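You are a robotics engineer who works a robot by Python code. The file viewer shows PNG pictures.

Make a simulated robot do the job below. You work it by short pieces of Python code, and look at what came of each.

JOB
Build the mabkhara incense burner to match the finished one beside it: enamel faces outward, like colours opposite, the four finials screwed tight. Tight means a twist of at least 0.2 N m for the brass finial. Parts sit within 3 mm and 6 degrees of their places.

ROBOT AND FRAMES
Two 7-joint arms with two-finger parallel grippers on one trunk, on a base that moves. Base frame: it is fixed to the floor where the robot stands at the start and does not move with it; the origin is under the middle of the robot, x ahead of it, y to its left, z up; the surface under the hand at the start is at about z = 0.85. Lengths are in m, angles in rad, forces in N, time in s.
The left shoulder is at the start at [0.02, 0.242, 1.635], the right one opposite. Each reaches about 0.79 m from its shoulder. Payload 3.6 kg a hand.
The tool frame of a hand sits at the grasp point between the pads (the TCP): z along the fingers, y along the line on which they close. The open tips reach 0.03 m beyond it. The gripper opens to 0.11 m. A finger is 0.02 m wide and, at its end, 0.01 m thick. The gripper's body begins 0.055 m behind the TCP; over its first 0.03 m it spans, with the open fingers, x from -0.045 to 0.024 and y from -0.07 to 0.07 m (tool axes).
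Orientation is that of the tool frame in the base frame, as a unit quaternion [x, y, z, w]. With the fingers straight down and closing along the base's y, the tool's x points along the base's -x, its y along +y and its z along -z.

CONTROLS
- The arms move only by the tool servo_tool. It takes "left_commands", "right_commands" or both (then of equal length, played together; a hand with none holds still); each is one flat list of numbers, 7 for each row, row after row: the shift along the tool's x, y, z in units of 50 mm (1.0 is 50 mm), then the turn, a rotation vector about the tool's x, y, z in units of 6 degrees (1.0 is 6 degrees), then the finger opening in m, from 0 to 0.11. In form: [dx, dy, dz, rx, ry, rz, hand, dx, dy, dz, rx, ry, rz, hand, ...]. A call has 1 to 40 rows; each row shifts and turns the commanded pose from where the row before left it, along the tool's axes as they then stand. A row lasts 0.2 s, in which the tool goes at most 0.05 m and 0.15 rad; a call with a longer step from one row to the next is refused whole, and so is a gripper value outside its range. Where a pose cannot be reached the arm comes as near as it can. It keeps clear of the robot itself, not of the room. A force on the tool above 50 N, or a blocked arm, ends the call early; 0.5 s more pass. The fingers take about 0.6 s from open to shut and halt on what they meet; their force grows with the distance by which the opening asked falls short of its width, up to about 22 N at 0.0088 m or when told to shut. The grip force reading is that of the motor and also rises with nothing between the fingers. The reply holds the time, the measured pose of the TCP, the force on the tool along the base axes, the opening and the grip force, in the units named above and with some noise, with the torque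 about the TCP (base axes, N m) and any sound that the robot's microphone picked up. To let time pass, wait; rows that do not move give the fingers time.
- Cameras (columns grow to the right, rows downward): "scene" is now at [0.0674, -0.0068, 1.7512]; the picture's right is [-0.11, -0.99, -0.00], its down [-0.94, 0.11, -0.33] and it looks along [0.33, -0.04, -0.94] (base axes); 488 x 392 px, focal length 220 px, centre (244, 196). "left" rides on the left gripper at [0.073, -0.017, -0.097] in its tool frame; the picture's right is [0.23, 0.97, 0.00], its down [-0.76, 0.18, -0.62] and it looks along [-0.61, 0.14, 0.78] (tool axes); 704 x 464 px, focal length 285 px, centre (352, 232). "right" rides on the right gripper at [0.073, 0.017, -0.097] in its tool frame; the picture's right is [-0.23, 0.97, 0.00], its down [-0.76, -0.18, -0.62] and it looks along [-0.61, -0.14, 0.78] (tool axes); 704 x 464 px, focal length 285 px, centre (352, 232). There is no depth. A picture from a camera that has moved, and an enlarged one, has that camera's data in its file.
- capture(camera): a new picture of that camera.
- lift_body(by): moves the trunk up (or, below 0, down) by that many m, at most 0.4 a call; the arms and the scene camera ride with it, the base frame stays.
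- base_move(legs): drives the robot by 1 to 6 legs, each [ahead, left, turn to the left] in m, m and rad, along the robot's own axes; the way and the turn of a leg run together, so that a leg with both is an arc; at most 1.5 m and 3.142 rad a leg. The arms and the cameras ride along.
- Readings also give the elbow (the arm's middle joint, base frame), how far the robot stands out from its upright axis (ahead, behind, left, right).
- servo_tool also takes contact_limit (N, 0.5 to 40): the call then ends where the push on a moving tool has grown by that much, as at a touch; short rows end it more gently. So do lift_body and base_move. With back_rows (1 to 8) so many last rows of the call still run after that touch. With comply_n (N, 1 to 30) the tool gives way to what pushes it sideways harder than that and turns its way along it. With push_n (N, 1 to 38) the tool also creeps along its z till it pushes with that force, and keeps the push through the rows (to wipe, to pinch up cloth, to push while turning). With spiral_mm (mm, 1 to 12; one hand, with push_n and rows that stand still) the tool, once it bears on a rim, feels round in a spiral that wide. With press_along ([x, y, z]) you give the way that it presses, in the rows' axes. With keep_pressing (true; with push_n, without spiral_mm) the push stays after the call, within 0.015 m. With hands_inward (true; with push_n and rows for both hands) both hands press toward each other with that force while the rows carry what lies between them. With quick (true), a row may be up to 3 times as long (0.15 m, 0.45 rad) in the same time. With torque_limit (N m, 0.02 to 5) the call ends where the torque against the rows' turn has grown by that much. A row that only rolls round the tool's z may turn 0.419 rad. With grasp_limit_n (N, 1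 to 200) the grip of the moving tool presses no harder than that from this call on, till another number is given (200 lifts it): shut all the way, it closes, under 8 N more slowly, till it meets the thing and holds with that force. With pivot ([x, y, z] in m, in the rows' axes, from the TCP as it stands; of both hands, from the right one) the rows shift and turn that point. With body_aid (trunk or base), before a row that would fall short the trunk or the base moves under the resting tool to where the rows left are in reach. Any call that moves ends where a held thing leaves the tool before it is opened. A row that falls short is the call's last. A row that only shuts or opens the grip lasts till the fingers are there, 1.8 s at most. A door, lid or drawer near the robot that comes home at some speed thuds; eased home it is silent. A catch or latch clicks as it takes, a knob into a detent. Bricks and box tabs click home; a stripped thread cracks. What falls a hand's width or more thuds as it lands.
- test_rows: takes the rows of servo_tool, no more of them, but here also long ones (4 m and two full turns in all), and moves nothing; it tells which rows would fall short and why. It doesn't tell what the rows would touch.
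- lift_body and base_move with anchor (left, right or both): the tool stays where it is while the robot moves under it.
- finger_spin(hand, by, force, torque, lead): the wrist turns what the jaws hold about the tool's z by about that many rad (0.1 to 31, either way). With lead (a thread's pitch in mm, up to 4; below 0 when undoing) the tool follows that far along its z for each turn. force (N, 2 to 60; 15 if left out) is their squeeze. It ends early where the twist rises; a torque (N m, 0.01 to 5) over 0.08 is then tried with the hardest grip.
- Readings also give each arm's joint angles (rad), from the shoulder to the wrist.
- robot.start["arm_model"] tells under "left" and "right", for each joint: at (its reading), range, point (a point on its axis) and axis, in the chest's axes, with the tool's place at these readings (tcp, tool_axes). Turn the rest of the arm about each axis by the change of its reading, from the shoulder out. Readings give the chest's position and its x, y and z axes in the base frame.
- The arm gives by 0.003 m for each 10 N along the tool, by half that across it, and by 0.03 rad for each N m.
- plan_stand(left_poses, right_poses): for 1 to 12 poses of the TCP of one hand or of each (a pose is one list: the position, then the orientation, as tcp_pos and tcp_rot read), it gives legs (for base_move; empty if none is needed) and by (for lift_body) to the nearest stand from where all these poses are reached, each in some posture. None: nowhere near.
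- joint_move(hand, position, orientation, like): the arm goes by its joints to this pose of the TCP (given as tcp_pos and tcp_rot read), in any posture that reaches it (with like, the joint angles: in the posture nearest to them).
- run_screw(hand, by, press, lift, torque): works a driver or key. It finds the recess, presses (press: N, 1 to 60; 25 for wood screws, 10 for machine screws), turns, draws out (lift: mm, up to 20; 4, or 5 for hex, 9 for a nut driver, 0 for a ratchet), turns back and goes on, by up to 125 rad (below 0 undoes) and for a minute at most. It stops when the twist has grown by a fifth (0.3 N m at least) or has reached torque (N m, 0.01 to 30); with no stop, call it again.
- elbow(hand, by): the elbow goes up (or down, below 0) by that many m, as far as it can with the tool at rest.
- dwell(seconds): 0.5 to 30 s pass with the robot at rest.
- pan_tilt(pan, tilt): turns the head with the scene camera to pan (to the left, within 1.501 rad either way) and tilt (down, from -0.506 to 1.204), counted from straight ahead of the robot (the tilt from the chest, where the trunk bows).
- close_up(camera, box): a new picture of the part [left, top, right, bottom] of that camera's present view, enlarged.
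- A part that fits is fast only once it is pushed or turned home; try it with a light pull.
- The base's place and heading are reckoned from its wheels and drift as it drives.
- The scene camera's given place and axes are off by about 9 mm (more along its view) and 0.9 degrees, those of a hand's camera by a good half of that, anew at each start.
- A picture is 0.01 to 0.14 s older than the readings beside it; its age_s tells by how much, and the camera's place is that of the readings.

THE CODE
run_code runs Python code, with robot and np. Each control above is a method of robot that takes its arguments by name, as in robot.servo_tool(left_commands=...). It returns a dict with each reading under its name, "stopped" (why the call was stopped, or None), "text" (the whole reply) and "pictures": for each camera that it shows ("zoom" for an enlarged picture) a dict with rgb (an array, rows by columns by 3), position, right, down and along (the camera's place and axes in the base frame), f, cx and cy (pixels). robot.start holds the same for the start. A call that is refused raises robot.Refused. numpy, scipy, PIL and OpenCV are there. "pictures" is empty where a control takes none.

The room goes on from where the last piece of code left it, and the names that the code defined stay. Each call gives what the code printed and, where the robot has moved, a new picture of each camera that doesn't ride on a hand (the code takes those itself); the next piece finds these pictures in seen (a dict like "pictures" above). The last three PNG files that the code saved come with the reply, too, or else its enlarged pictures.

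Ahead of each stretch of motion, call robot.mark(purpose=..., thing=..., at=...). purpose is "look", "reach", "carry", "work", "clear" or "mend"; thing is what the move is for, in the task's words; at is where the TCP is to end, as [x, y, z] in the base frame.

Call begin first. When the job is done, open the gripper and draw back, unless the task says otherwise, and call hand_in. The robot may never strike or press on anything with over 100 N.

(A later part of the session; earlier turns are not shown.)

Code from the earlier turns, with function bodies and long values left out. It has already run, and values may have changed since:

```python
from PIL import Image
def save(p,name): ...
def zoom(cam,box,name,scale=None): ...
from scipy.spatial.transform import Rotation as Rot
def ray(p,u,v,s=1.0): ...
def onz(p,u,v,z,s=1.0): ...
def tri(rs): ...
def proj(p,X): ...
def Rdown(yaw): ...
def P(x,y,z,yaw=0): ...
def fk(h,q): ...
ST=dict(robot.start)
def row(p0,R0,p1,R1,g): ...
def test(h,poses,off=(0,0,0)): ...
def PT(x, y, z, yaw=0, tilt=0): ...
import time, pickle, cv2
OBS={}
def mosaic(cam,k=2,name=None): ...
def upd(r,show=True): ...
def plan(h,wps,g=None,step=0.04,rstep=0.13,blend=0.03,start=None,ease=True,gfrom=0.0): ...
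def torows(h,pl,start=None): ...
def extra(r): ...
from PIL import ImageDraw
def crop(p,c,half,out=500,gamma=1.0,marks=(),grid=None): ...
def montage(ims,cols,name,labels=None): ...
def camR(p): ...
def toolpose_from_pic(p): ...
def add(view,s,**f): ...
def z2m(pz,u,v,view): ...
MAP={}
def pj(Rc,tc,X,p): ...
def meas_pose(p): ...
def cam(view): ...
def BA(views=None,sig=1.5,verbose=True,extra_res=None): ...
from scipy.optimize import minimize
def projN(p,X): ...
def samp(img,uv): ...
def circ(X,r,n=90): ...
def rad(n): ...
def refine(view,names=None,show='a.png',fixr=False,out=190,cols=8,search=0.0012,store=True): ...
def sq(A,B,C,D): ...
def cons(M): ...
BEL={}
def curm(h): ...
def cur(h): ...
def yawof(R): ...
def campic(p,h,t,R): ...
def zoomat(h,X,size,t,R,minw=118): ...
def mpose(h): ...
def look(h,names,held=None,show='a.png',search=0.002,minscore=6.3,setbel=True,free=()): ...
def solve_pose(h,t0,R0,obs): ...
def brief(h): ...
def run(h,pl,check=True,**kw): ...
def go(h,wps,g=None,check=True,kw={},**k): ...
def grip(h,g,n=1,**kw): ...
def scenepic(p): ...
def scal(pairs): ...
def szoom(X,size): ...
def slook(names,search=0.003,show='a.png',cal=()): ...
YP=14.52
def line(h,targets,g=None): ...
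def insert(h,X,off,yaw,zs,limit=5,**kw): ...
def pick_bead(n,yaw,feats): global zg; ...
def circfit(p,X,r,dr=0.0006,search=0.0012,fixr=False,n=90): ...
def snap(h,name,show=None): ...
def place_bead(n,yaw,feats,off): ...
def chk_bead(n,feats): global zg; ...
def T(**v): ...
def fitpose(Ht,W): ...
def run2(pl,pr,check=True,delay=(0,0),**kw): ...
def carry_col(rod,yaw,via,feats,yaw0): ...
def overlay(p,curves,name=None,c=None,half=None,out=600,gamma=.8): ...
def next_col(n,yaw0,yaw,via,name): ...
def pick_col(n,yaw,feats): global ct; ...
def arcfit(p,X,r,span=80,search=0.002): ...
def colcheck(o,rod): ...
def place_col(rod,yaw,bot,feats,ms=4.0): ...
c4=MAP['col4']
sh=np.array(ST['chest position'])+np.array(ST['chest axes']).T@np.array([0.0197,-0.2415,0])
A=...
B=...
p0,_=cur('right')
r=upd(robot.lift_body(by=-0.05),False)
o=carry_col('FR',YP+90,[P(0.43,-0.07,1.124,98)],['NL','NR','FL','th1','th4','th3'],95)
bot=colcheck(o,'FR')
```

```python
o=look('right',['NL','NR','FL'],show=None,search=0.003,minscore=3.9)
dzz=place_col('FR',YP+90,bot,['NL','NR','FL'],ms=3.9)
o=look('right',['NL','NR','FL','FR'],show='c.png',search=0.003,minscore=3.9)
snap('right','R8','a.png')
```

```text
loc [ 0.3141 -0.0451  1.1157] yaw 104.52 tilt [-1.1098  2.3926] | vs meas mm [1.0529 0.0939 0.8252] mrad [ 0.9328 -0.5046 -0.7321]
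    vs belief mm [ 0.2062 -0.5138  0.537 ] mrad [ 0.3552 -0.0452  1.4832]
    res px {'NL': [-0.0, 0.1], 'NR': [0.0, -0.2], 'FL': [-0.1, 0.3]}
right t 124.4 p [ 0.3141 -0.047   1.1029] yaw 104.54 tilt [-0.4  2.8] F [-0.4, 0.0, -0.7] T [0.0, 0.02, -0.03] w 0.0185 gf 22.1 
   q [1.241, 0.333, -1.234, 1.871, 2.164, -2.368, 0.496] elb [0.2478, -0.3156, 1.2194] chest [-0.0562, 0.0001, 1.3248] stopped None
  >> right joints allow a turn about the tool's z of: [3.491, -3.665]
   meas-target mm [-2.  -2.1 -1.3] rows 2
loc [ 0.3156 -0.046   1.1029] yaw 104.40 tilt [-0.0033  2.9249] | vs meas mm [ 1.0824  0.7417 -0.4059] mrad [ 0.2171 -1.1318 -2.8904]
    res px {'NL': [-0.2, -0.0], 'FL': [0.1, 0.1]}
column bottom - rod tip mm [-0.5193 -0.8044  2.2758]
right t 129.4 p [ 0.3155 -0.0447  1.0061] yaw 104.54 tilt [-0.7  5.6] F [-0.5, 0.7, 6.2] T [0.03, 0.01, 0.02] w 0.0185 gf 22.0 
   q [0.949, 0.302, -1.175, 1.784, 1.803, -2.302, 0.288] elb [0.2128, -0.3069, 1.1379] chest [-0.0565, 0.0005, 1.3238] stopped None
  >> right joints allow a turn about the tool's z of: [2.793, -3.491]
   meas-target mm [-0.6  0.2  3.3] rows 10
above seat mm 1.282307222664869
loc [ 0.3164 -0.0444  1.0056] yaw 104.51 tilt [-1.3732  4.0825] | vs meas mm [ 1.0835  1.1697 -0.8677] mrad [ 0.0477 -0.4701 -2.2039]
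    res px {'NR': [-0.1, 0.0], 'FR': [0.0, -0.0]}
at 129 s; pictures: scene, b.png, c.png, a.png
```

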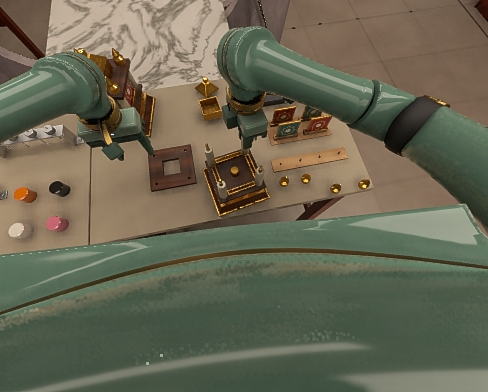

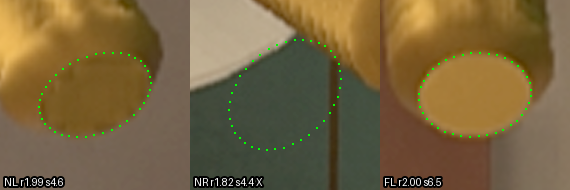

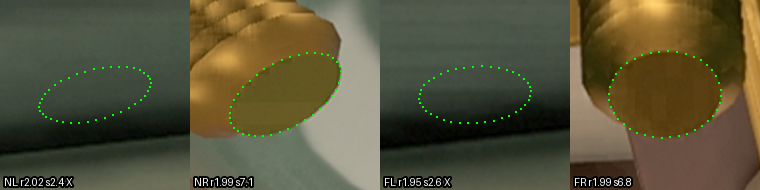

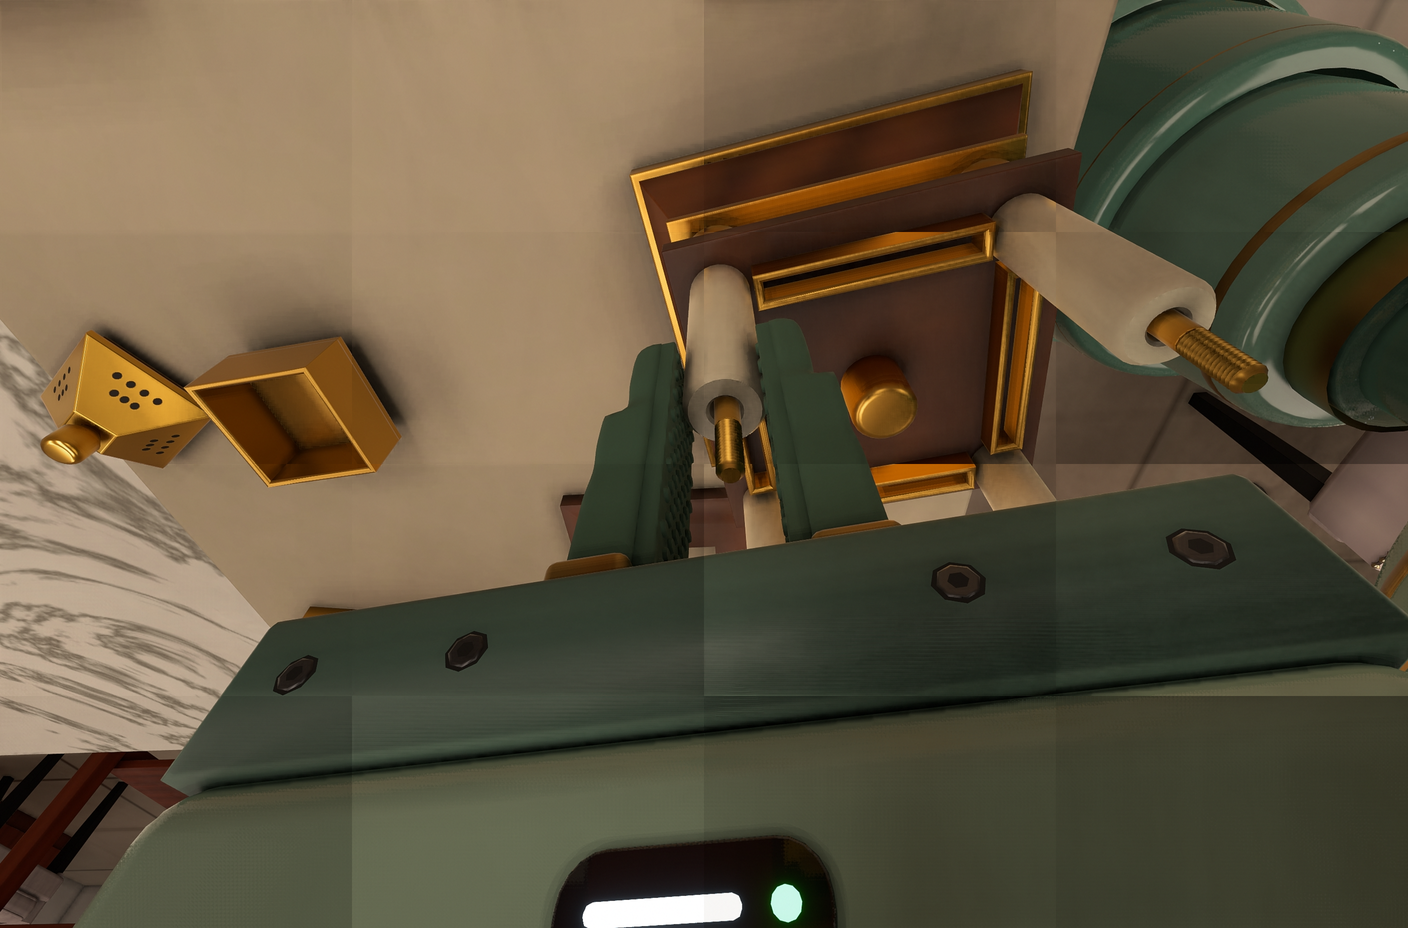

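```python
for a,b in [((617,178),(1014,320)),((874,243),(1183,215)),((862,281),(1188,236)),((611,220),(1025,338))]:
    X,e=T(L9=a,L3=b); kk=np.mean([MAP['dh%d'%i] for i in (1,2,3,4)],axis=0); print(Rot.from_euler('z',-np.radians(14.43)).apply(X-kk)*1000,e)
def ortho(p,C,ex,ey,w,h,res=0.0001,gamma=0.8):
    """picture of the plane C+u*ex+v*ey, u to the right, v downward"""
    u=np.arange(-w/2,w/2,res)+res/2; v=np.arange(-h/2,h/2,res)+res/2
    X=np.array(C)+u[None,:,None]*np.array(ex)+v[:,None,None]*np.array(ey); uv=projN(p,X).astype(np.float32)-0.5
    im=cv2.remap(p['rgb'],uv[...,0],uv[...,1],cv2.INTER_CUBIC); return Image.fromarray((255*(im/255.)**gamma).astype(np.uint8))
def ticks(im,res,step=0.005):
    d=ImageDraw.Draw(im); W,H=im.size
    for i in range(-40,41):
        x=W/2+i*step/res; y=H/2+i*step/res
        d.line([(x,0),(x,8)],fill=(0,255,255)); d.line([(0,y),(8,y)],fill=(0,255,255))
        if i%2==0: d.text((x+2,8),'%g'%(i*step*1000),fill=(0,255,255)); d.text((10,y-5),'%g'%(i*step*1000),fill=(0,255,255))
    d.line([(W/2-6,H/2),(W/2+6,H/2)],fill=(255,0,255)); d.line([(W/2,H/2-6),(W/2,H/2+6)],fill=(255,0,255)); return im
ey=np.array([np.cos(np.radians(14.43)),np.sin(np.radians(14.43)),0]); ex=np.array([-ey[1],ey[0],0])
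ims=[ticks(ortho(cam(v),kk+[0,0,0.008]-0.046*ey,ex,ey,0.1,0.025,res=0.00007),0.00007) for v in ('L9','L3')]
montage(ims,1,'a.png')
Image.fromarray(OBS['R5']['rgb']).resize((1408,928),Image.LANCZOS).save('b.png')
Image.fromarray(OBS['R6']['rgb']).resize((1408,928),Image.LANCZOS).save('c.png')
```

```text
[-51.0734 -34.7208   8.4963] [0.0005, 0.0005]
[-51.6814  35.1531  10.7848] [0.0004, 0.0004]
[-41.2333  35.286   11.0008] [0.0004, 0.0004]
[-41.4166 -34.7551  11.7126] [0.0003, 0.0003]
at 129 s; pictures: a.png, b.png, c.png
```

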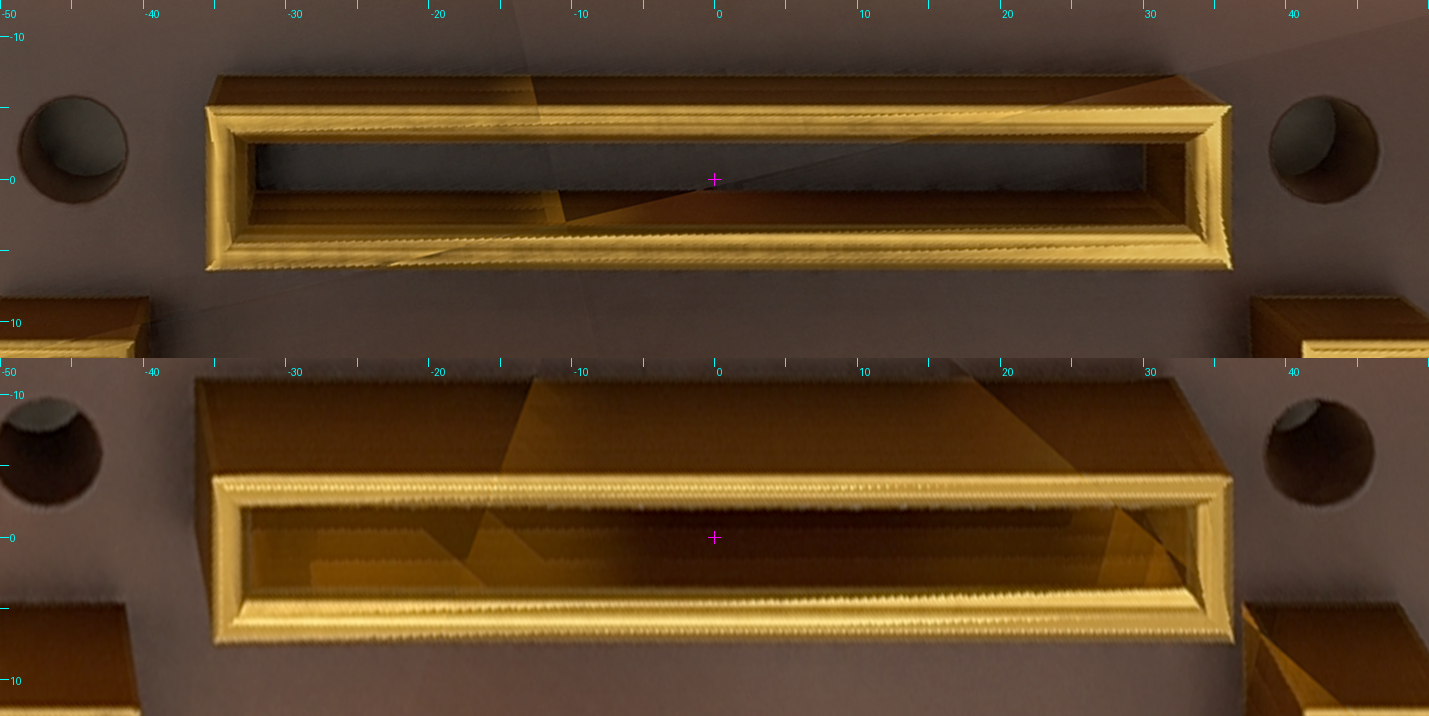

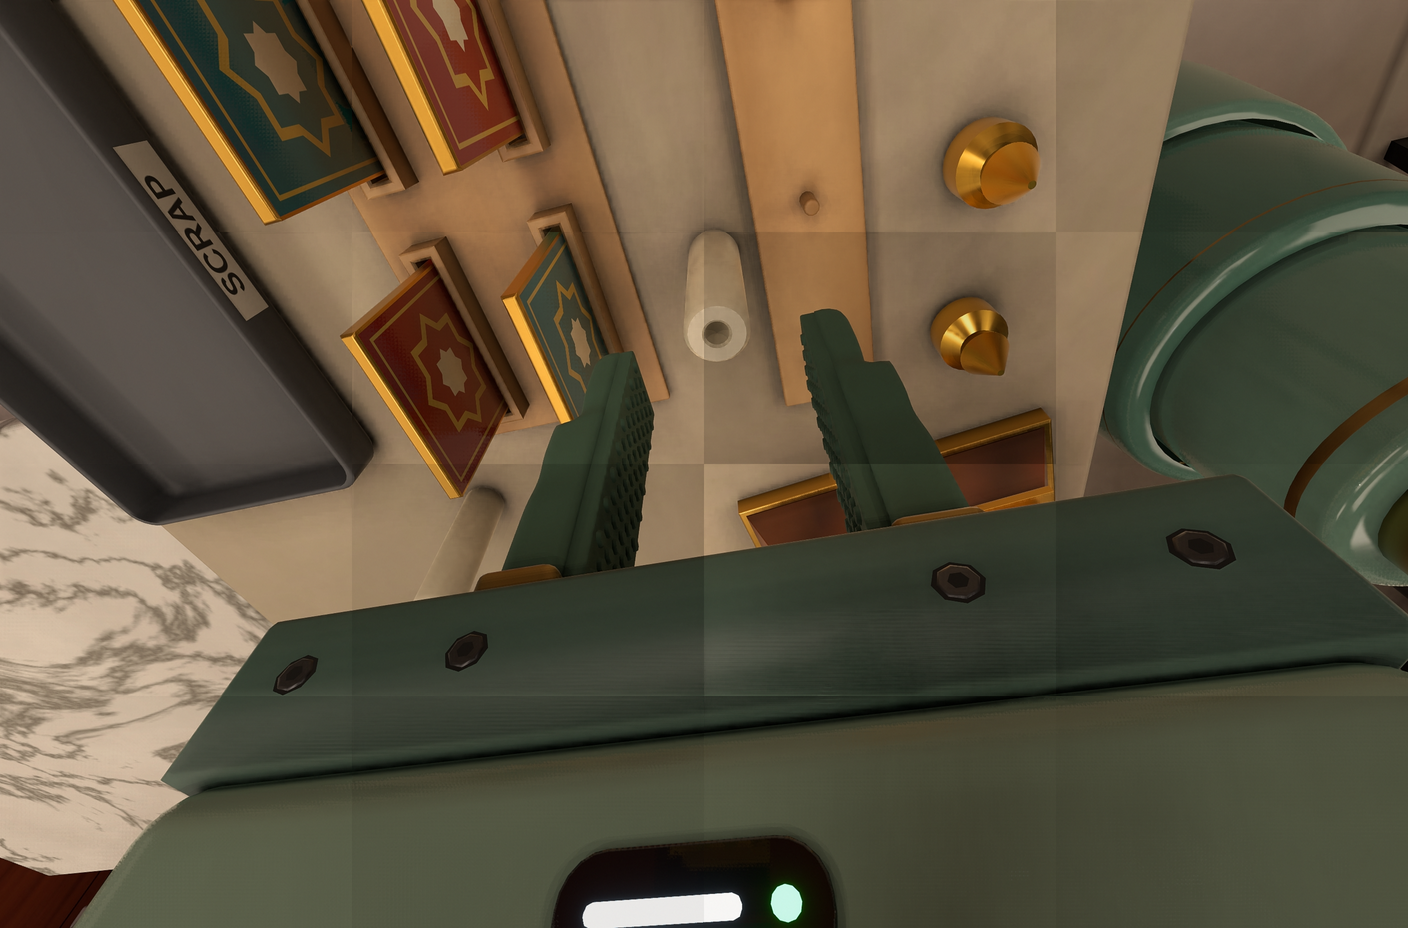

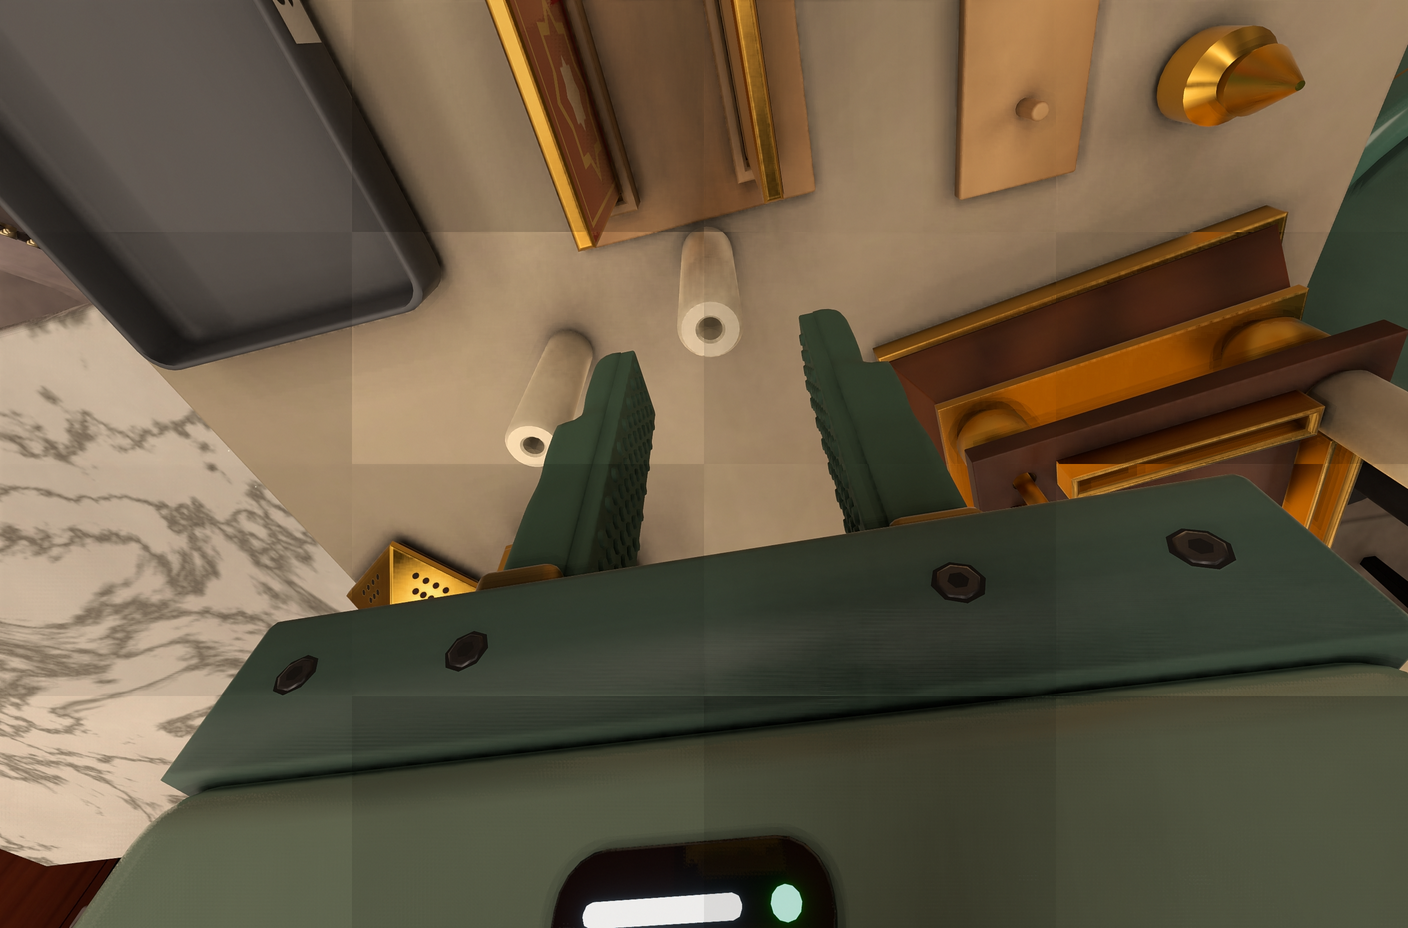

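```python
PE={'tealL':(T(R5=(512,297),R3=(877,388),L10=(201,330)),T(R6=(772,198),R4=(386,247),L10=(346,376))),
 'redL':(T(R5=(349,336),R3=(890,460),L10=(211,412)),T(R5=(455,496),R6=(586,247),R4=(213,260),L10=(340,447))),
 'redR':(T(R3=(702,434),L1=(26,322)),T(R5=(451,171),R3=(815,404),L10=(121,308))),
 'tealR':(T(R3=(728,499),L1=(77,402)),T(R5=(272,221),R3=(832,475),L10=(141,392)))}
PAN={}
for n,(a,b) in PE.items():
    d=b[0]-a[0]; PAN[n]=(a[0]+b[0])/2; print(n,a,b,'centre',PAN[n],'len %.1f'%(np.linalg.norm(d)*1000),'dir %.1f'%np.degrees(np.arctan2(d[1],d[0])))
exp=np.array([np.cos(np.radians(95)),np.sin(np.radians(95)),0]); eyp=np.array([exp[1],-exp[0],0])
ims=[]
for n,v in (('tealL','R3'),('tealL','L10'),('redL','L10'),('redR','R3'),('tealR','R3'),('redL','R5')):
    ims.append(ticks(ortho(cam(v),PAN[n]-eyp*0.002+[0,0,-0.032],exp,[0,0,-1],0.085,0.085,res=0.00017),0.00017))
montage(ims,3,'a.png')
```

```text
tealL (array([ 0.4015, -0.2121,  0.9221]), [0.0003, 0.0005, 0.0006]) (array([ 0.397 , -0.1492,  0.92  ]), [0.0007, 0.0006, 0.0006]) centre [ 0.3992 -0.1807  0.921 ] len 63.1 dir 94.1
redL (array([ 0.4511, -0.2075,  0.923 ]), [0.0008, 0.0009, 0.0004]) (array([ 0.4462, -0.1453,  0.9218]), [0.0006, 0.0, 0.0004, 0.001]) centre [ 0.4486 -0.1764  0.9224] len 62.5 dir 94.5
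redR (array([ 0.4089, -0.3067,  0.9239]), [0.0001, 0.0001]) (array([ 0.405 , -0.2445,  0.9223]), [0.0004, 0.0006, 0.0002]) centre [ 0.4069 -0.2756  0.9231] len 62.3 dir 93.6
tealR (array([ 0.4593, -0.3023,  0.9236]), [0.0004, 0.0004]) (array([ 0.455 , -0.24  ,  0.9221]), [0.0004, 0.0003, 0.0005]) centre [ 0.4572 -0.2712  0.9228] len 62.5 dir 93.9
at 129 s; pictures: a.png
```

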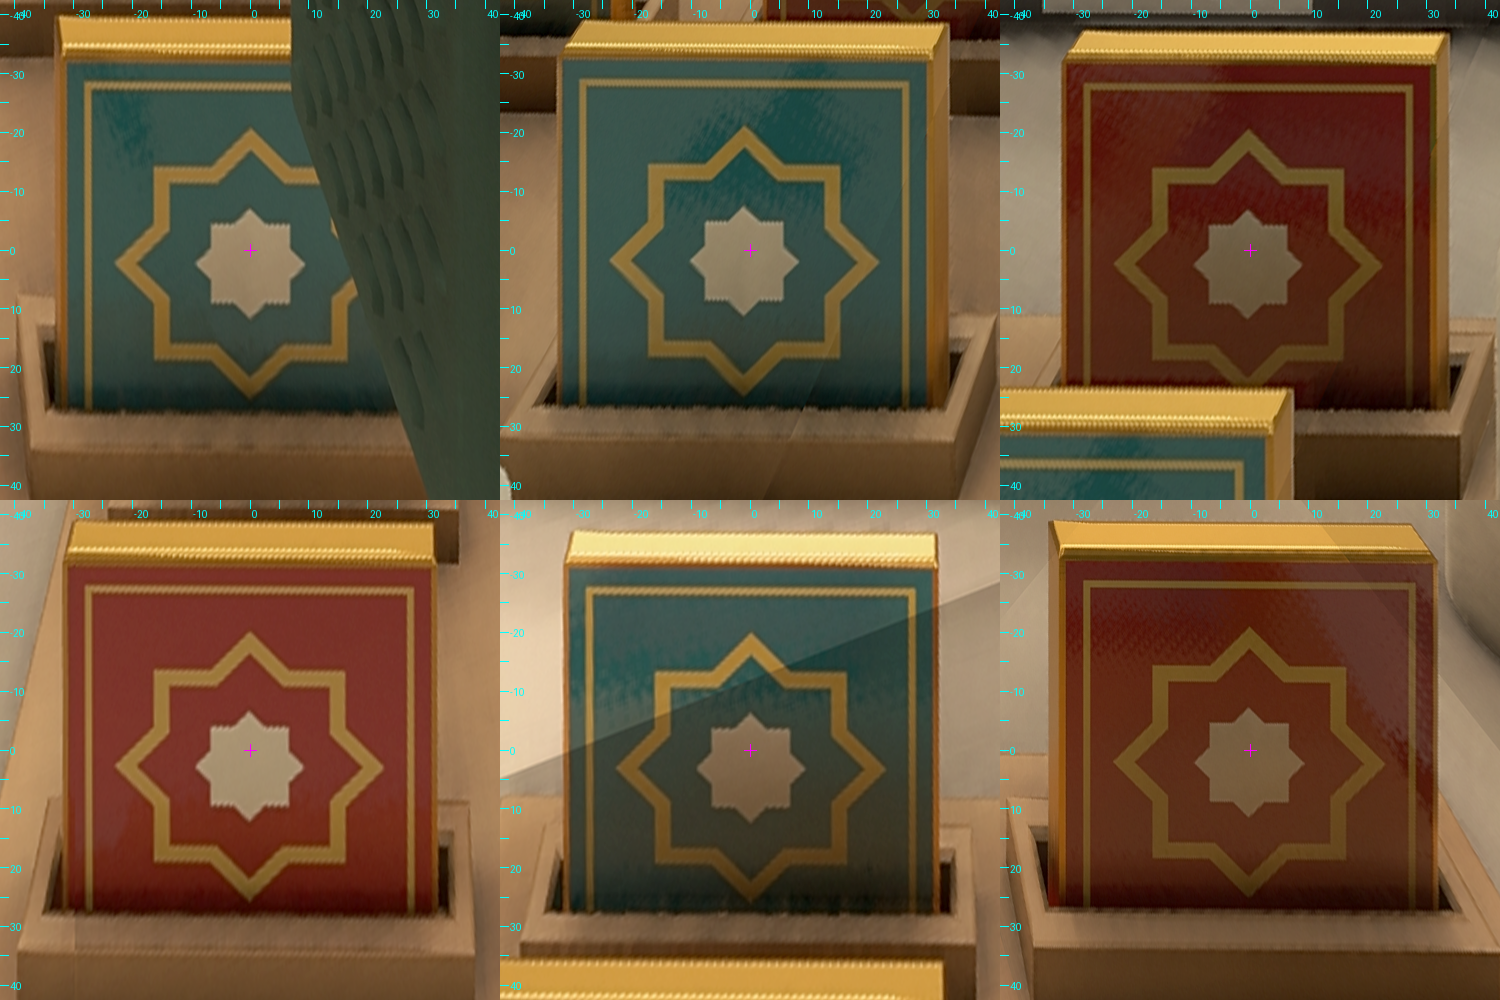

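```python
PT_=0.9228; PH=0.070; PW=0.063; YR=94.2
for n in PAN: PAN[n][2]=PT_
def panel_outline(top,R,h=PH):
    """box edges; top = centre of top face, R = tool-like rotation"""
    pts=[]
    def seg(a,b,n=25): return top+R.apply(np.linspace(a,b,n))
    w=PW/2;t=0.002
    return [seg([w,-t,0],[w,t,0],4),seg([w,-t,0],[-w,-t,0]),seg([w,t,0],[-w,t,0]),seg([w,-t,0],[w,-t,h]),seg([w,t,0],[w,t,h]),seg([w,-t,h],[w,t,h],4),seg([-w,-t,0],[-w,t,0],4)]
def toolpic(h,box):
    """zoom picture expressed in the flipped tool frame (x=-tool x, y=tool y, z=-tool z)"""
    z=dict(robot.close_up(camera=h,box=box)['pictures']['zoom']); return campic(z,h,np.zeros(3),Rdown(0))
def worldpic(h,box):
    z=dict(robot.close_up(camera=h,box=box)['pictures']['zoom']); t,R=cur(h); return campic(z,h,t,R)
def endview(h,zt,name=None,xc=0.0315):
    """ortho view of the plane tool z=zt round tool (xc,0): right = +y tool, down = -x tool"""
    X=np.array([-xc,0,-zt]); p=campic(zoomat(h,X,0.012,np.zeros(3),Rdown(0)),h,np.zeros(3),Rdown(0))
    return ticks(ortho(p,X,[0,1,0],[1,0,0],0.016,0.016,res=0.00004),0.00004,0.001)
p0,_=cur('right'); c=PAN['tealL']
robot.mark(purpose='clear',thing='fourth column',at=[p0[0],p0[1],1.065])
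grip('right',0.036)
robot.mark(purpose='reach',thing='first teal panel',at=[c[0],c[1],0.935])
go('right',[P(p0[0],p0[1],1.07,YP+90),P(0.36,-0.12,1.06,100),P(c[0],c[1],1.0,YR),P(c[0],c[1],0.968,YR)],g=0.026,gfrom=0.4,step=0.04,blend=0.02)
t0,R0,_=mpose('right'); BEL['right']=(t0,R0)
d=R0.inv().apply(c-t0); print('panel top in tool',d*1000)
a=endview('right',d[2],xc=d[0]+PW/2); b=endview('right',d[2],xc=d[0]-PW/2)
montage([a,b],2,'b.png')
snap('right','R9','a.png')
```

```text
right t 130.4 p [ 0.3167 -0.0451  1.0056] yaw 104.54 tilt [-0.4  2.8] F [0.2, -0.3, 0.4] T [-0.06, 0.02, -0.02] w 0.0364 gf 0.1 
   q [0.951, 0.3, -1.176, 1.782, 1.805, -2.302, 0.29] elb [0.2128, -0.3069, 1.1379] chest [-0.0554, 0.0007, 1.3219] stopped None
  >> left_mean force: [-0.2, -0.48, 0.19]
  >> right_mean force: [-0.23, -0.06, 0.81]
  >> right joints allow a turn about the tool's z of: [2.793, -3.491]
   meas-target mm [ 0.3 -0.7  0. ] rows 1
right t 132.9 p [ 0.401  -0.1805  0.9655] yaw 94.46 tilt [-1.2 -4.3] F [0.7, 0.3, -0.4] T [-0.03, 0.0, -0.01] w 0.0263 gf 0.0 
   q [0.838, 0.48, -0.918, 1.543, 1.616, -2.145, -0.133] elb [0.1775, -0.3652, 1.1319] chest [-0.0556, -0.0009, 1.3221] stopped None
  >> right joints allow a turn about the tool's z of: [3.142, -2.793]
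   meas-target mm [ 1.8  0.2 -2.5] rows 8
panel top in tool [-0.7768  1.4089 42.6376]
at 133 s; pictures: scene, b.png, a.png
```

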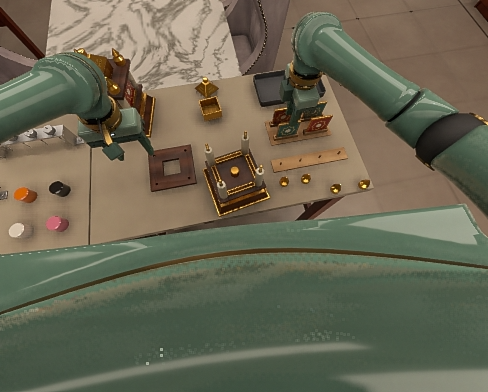

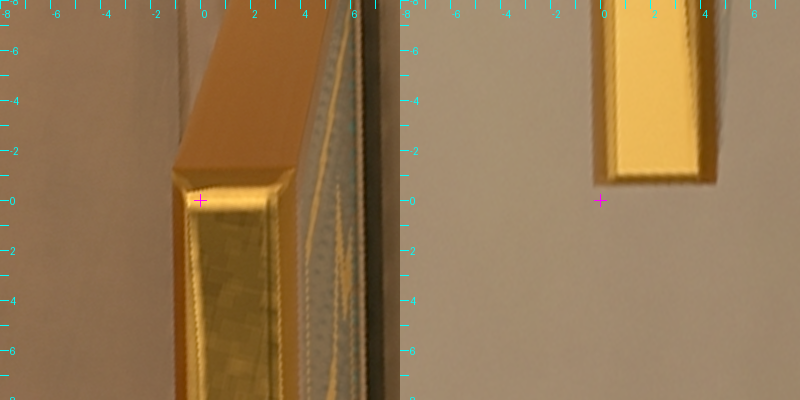

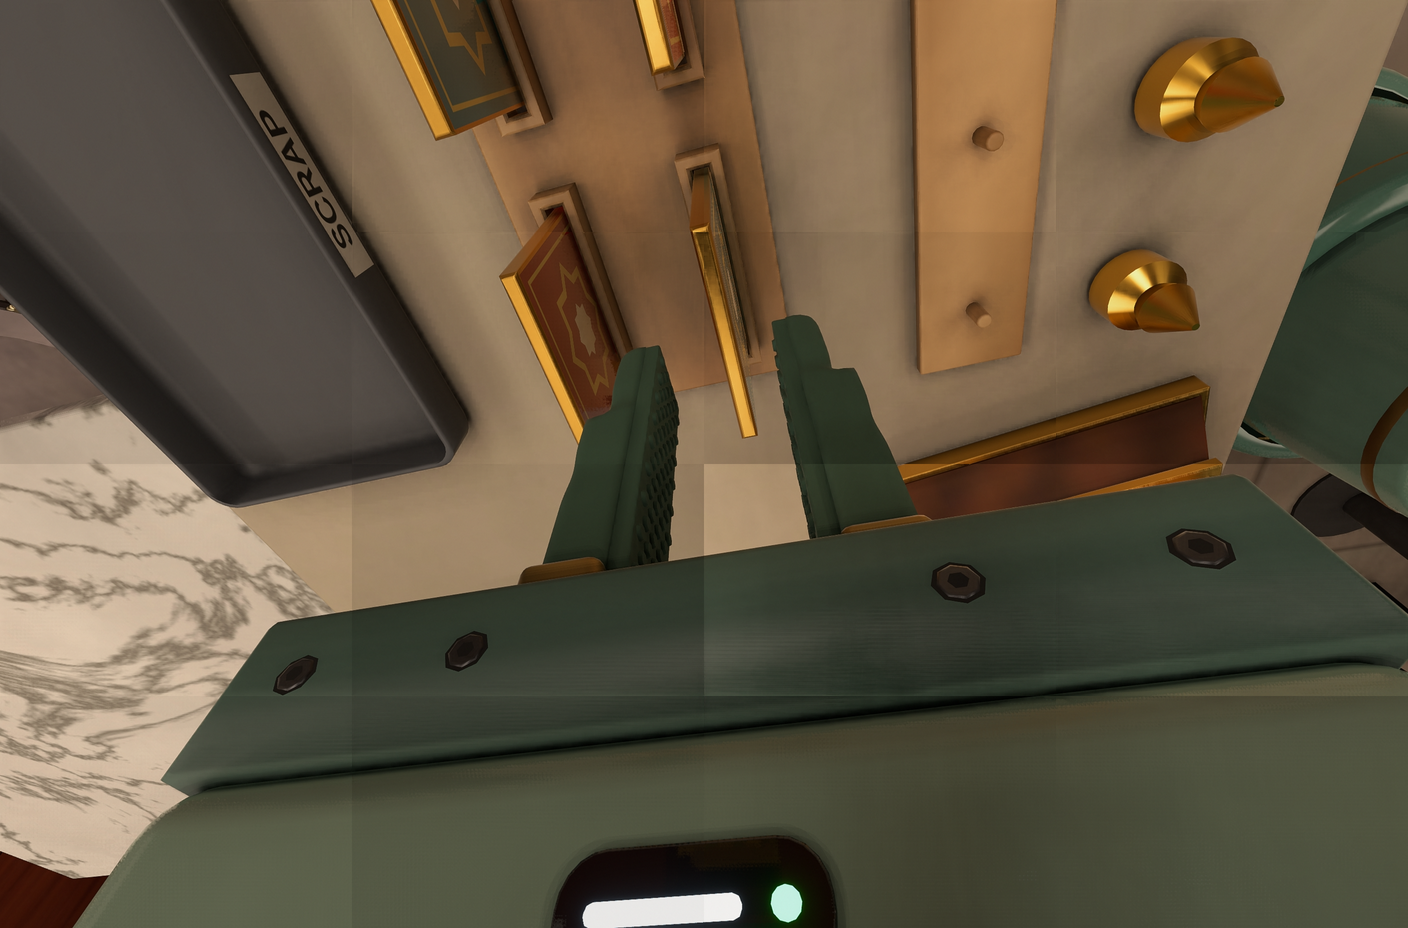

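```python
YR=94.8
def shiftbel(h,pred,seen_):
    """a static point predicted at tool xyz pred is seen at seen_: correct the belief"""
    t,R=BEL[h]; BEL[h]=(t+R.apply(np.array(pred)-np.array(seen_)),R)
shiftbel('right',d,[0.0001,0.00175,d[2]])
C=np.mean([MAP[n] for n in ('NL','NR','FR','FL')],axis=0)
SLOT={'near':(MAP['NL']+MAP['NR'])/2,'far':(MAP['FL']+MAP['FR'])/2,'left':(MAP['NL']+MAP['FL'])/2,'right':(MAP['NR']+MAP['FR'])/2}
def grip_panel(n,yaw):
    global pin
    c=PAN[n]
    go('right',[P(c[0],c[1],0.935,yaw)],step=0.022)
    grip('right',0.0); assert 0.002<ST['right_gripper_width']<0.007
    t0,R0,_=mpose('right'); BEL['right']=(t0,R0); pin=R0.inv().apply(c-t0); print('panel top in tool',pin*1000,'tilt',R0.inv().apply([0,0,-1]))
def carry_panel(slot,yaw0,yaw,via,feats):
    X=SLOT[slot]; p0,_=cur('right')
    robot.mark(purpose='carry',thing='enamel panel into the %s slot'%slot,at=[X[0],X[1],1.005])
    go('right',[P(p0[0],p0[1],1.03,yaw0)]+via+[P(X[0],X[1],1.124,yaw),P(X[0],X[1],1.075,yaw)],step=0.04,blend=0.02)
    return look('right',feats,show='b.png',search=0.003,minscore=3.9)
def panel_views(o,name='a.png'):
    a=endview('right',pin[2]); b=endview('right',pin[2]+PH)
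    montage([a,b],2,name)
grip_panel('tealL',YR)
o=carry_panel('near',YR,YP+90,[P(0.36,-0.15,1.124,97)],['NL','NR','FL','FR','th1','th4'])
panel_views(o)
snap('right','R10','c.png')
```

```text
right t 133.9 p [ 0.3988 -0.1814  0.9374] yaw 94.46 tilt [-1.2 -4.3] F [0.2, 0.5, -0.6] T [0.0, 0.04, 0.0] w 0.0263 gf 0.0 
   q [0.792, 0.459, -0.918, 1.489, 1.517, -2.056, -0.215] elb [0.1726, -0.3585, 1.1222] chest [-0.0557, -0.0009, 1.3221] stopped None
  >> right joints allow a turn about the tool's z of: [3.142, -2.793]
   meas-target mm [-0.4 -0.7  2.4] rows 2
right t 134.5 p [ 0.3986 -0.1825  0.9372] yaw 94.46 tilt [-1.2 -4.3] F [0.9, 0.1, 0.2] T [-0.01, 0.03, -0.02] w 0.0046 gf 21.9 
   q [0.791, 0.461, -0.916, 1.491, 1.518, -2.056, -0.215] elb [0.1729, -0.3611, 1.1207] chest [-0.0555, -0.0009, 1.3221] stopped None
  >> left_mean force: [0.06, 0.02, 0.02]
  >> right_mean force: [-0.02, 0.06, -0.03]
  >> right joints allow a turn about the tool's z of: [3.142, -2.793]
   meas-target mm [-0.6 -1.8  2.2] rows 1
panel top in tool [-1.7989 -0.45   13.9495] tilt [-0.0052 -0.0017  1.    ]
right t 137.5 p [ 0.2139 -0.0219  1.0735] yaw 104.86 tilt [ 4.4 -0.9] F [0.1, 0.6, -0.4] T [0.0, -0.01, 0.0] w 0.0046 gf 21.4 
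   q [1.208, 0.29, -1.4, 2.157, 2.094, -2.304, 0.806] elb [0.2469, -0.3024, 1.2026] chest [-0.0557, -0.0008, 1.3216] stopped None
  >> right joints allow a turn about the tool's z of: [2.443, -4.014]
   meas-target mm [-1.2  0.9 -1.5] rows 13
loc [ 0.2142 -0.023   1.0748] yaw 104.80 tilt [ 6.004  -1.6532] | vs meas mm [ 0.6956 -0.3666  0.5465] mrad [-0.4388 -1.2576 -0.7978]
    vs belief mm [-0.9426 -0.1476 -0.2173] mrad [-1.6676 -6.0001  4.826 ]
    res px {'NR': [0.0, -0.0], 'FL': [0.1, -0.0], 'FR': [-0.1, 0.0], 'th1': [0.0, 0.1], 'th4': [-0.1, -0.1]}
at 138 s; pictures: scene, b.png, a.png, c.png
```

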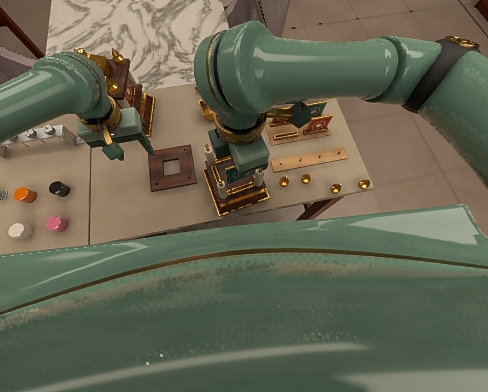

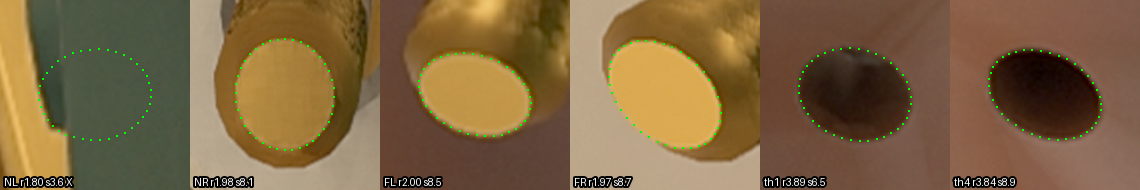

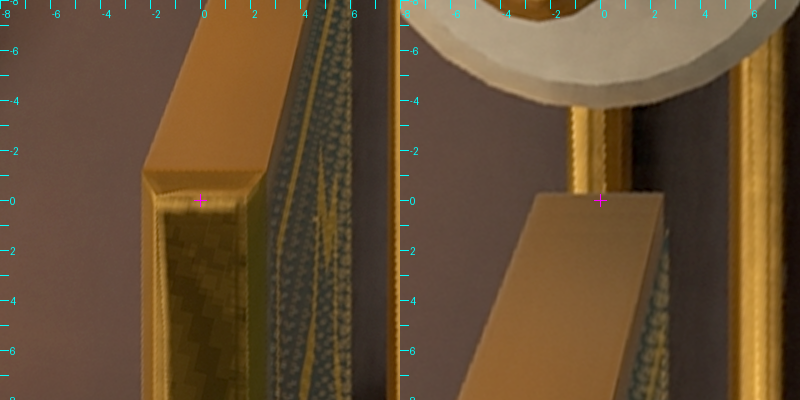

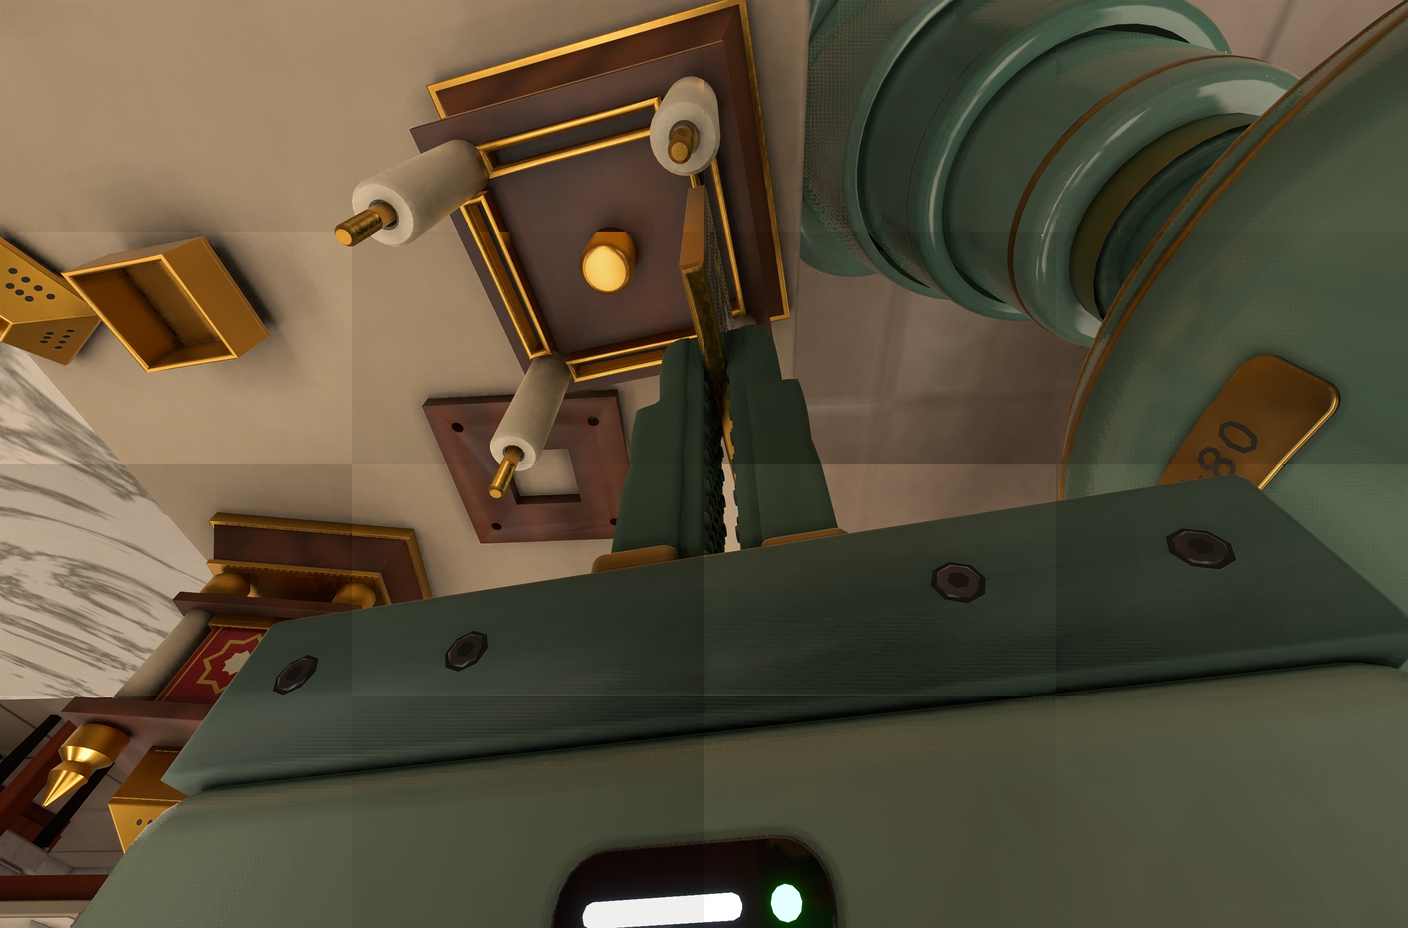

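```python
UP=np.array([np.cos(np.radians(YP)),np.sin(np.radians(YP)),0]); VP=np.array([-UP[1],UP[0],0])
def rect(c,a,b,la,lb,n=20):
    cs=[c+sa*la*a+sb*lb*b for sa,sb in((-1,-1),(1,-1),(1,1),(-1,1))]
    return [(cs[i],cs[(i+1)%4]) for i in range(4)]
def edgefit(p,segs,C0,search=0.0015,rot=0.012,dz=0,d=0.00018):
    img=cv2.GaussianBlur(np.sqrt(p['rgb'].astype(np.float32)+4)*16,(0,0),0.8)
    Pn=[];Nn=[]
    for A,B in segs:
        L=np.linalg.norm(B-A); n=max(3,int(L/0.0012)); s=np.linspace(0.08,0.92,n)[:,None]
        Pn.append(A+(B-A)*s); e=(B-A)/L; Nn.append(np.repeat(np.cross(e,[0,0,1])[None],n,0))
    Pn=np.vstack(Pn)-C0; Nn=np.vstack(Nn)
    def sc(q):
        Q=Rot.from_euler('z',q[2]).as_matrix(); X=Pn@Q.T+C0+[q[0],q[1],q[3] if len(q)>3 else 0]; N=Nn@Q.T
        g=np.linalg.norm(samp(img,projN(p,X+N*d))-samp(img,projN(p,X-N*d)),axis=1); return np.sqrt(g+2).mean()
    gs=np.arange(-search,search+1e-9,0.0002)
    best=max((sc((a,b,r)),a,b,r) for a in gs for b in gs for r in np.linspace(-rot,rot,7))
    q0=np.array(best[1:]); o=minimize(lambda q:-sc(q),q0,method='Nelder-Mead',options=dict(initial_simplex=np.vstack([q0,q0+np.diag([1e-4,1e-4,2e-3])]),xatol=1e-5,fatol=1e-4))
    Q=Rot.from_euler('z',o.x[2]).as_matrix()
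    return o.x,-o.fun,Pn@Q.T+C0+[o.x[0],o.x[1],0]
def slotsegs(C0,names):
    S_=[]
    for n in names:
        a,b={'near':(VP,-UP),'far':(VP,UP),'left':(UP,VP),'right':(UP,-VP)}[n]
        S_+=rect(C0+0.046*b,a,b,0.0353,0.0056)
    return S_
pw=worldpic('right',[190,20,440,200])
for z in (0.9315,0.9325,0.9335):
    C0=np.array([C[0],C[1],z]); q,s,ptsx=edgefit(pw,slotsegs(C0,['right','far','left']),C0); print(z,q*1000,s,'u,v',q[:2]@UP[:2]*1000,q[:2]@VP[:2]*1000)
C0=np.array([C[0],C[1],0.9325]); q,s,ptsx=edgefit(pw,slotsegs(C0,['right','far','left']),C0)
overlay(pw,[ptsx],'a.png',out=1000,half=220)
ticks(ortho(pw,C0,-UP,VP,0.125,0.125,res=0.00011),0.00011).save('b.png')
```

```text
0.9315 [ 0.0771 -0.0352  1.4684] 7.0850629806518555 u,v 0.06581592544143916 -0.05336572402604864
0.9325 [-0.2686 -0.3833  0.8654] 7.340257167816162 u,v -0.35607627111804563 -0.3037245868189116
0.9335 [-0.6227 -0.7097  0.695 ] 7.214508056640625 u,v -0.7807692529386399 -0.5309385197433816
at 138 s; pictures: a.png, b.png
```

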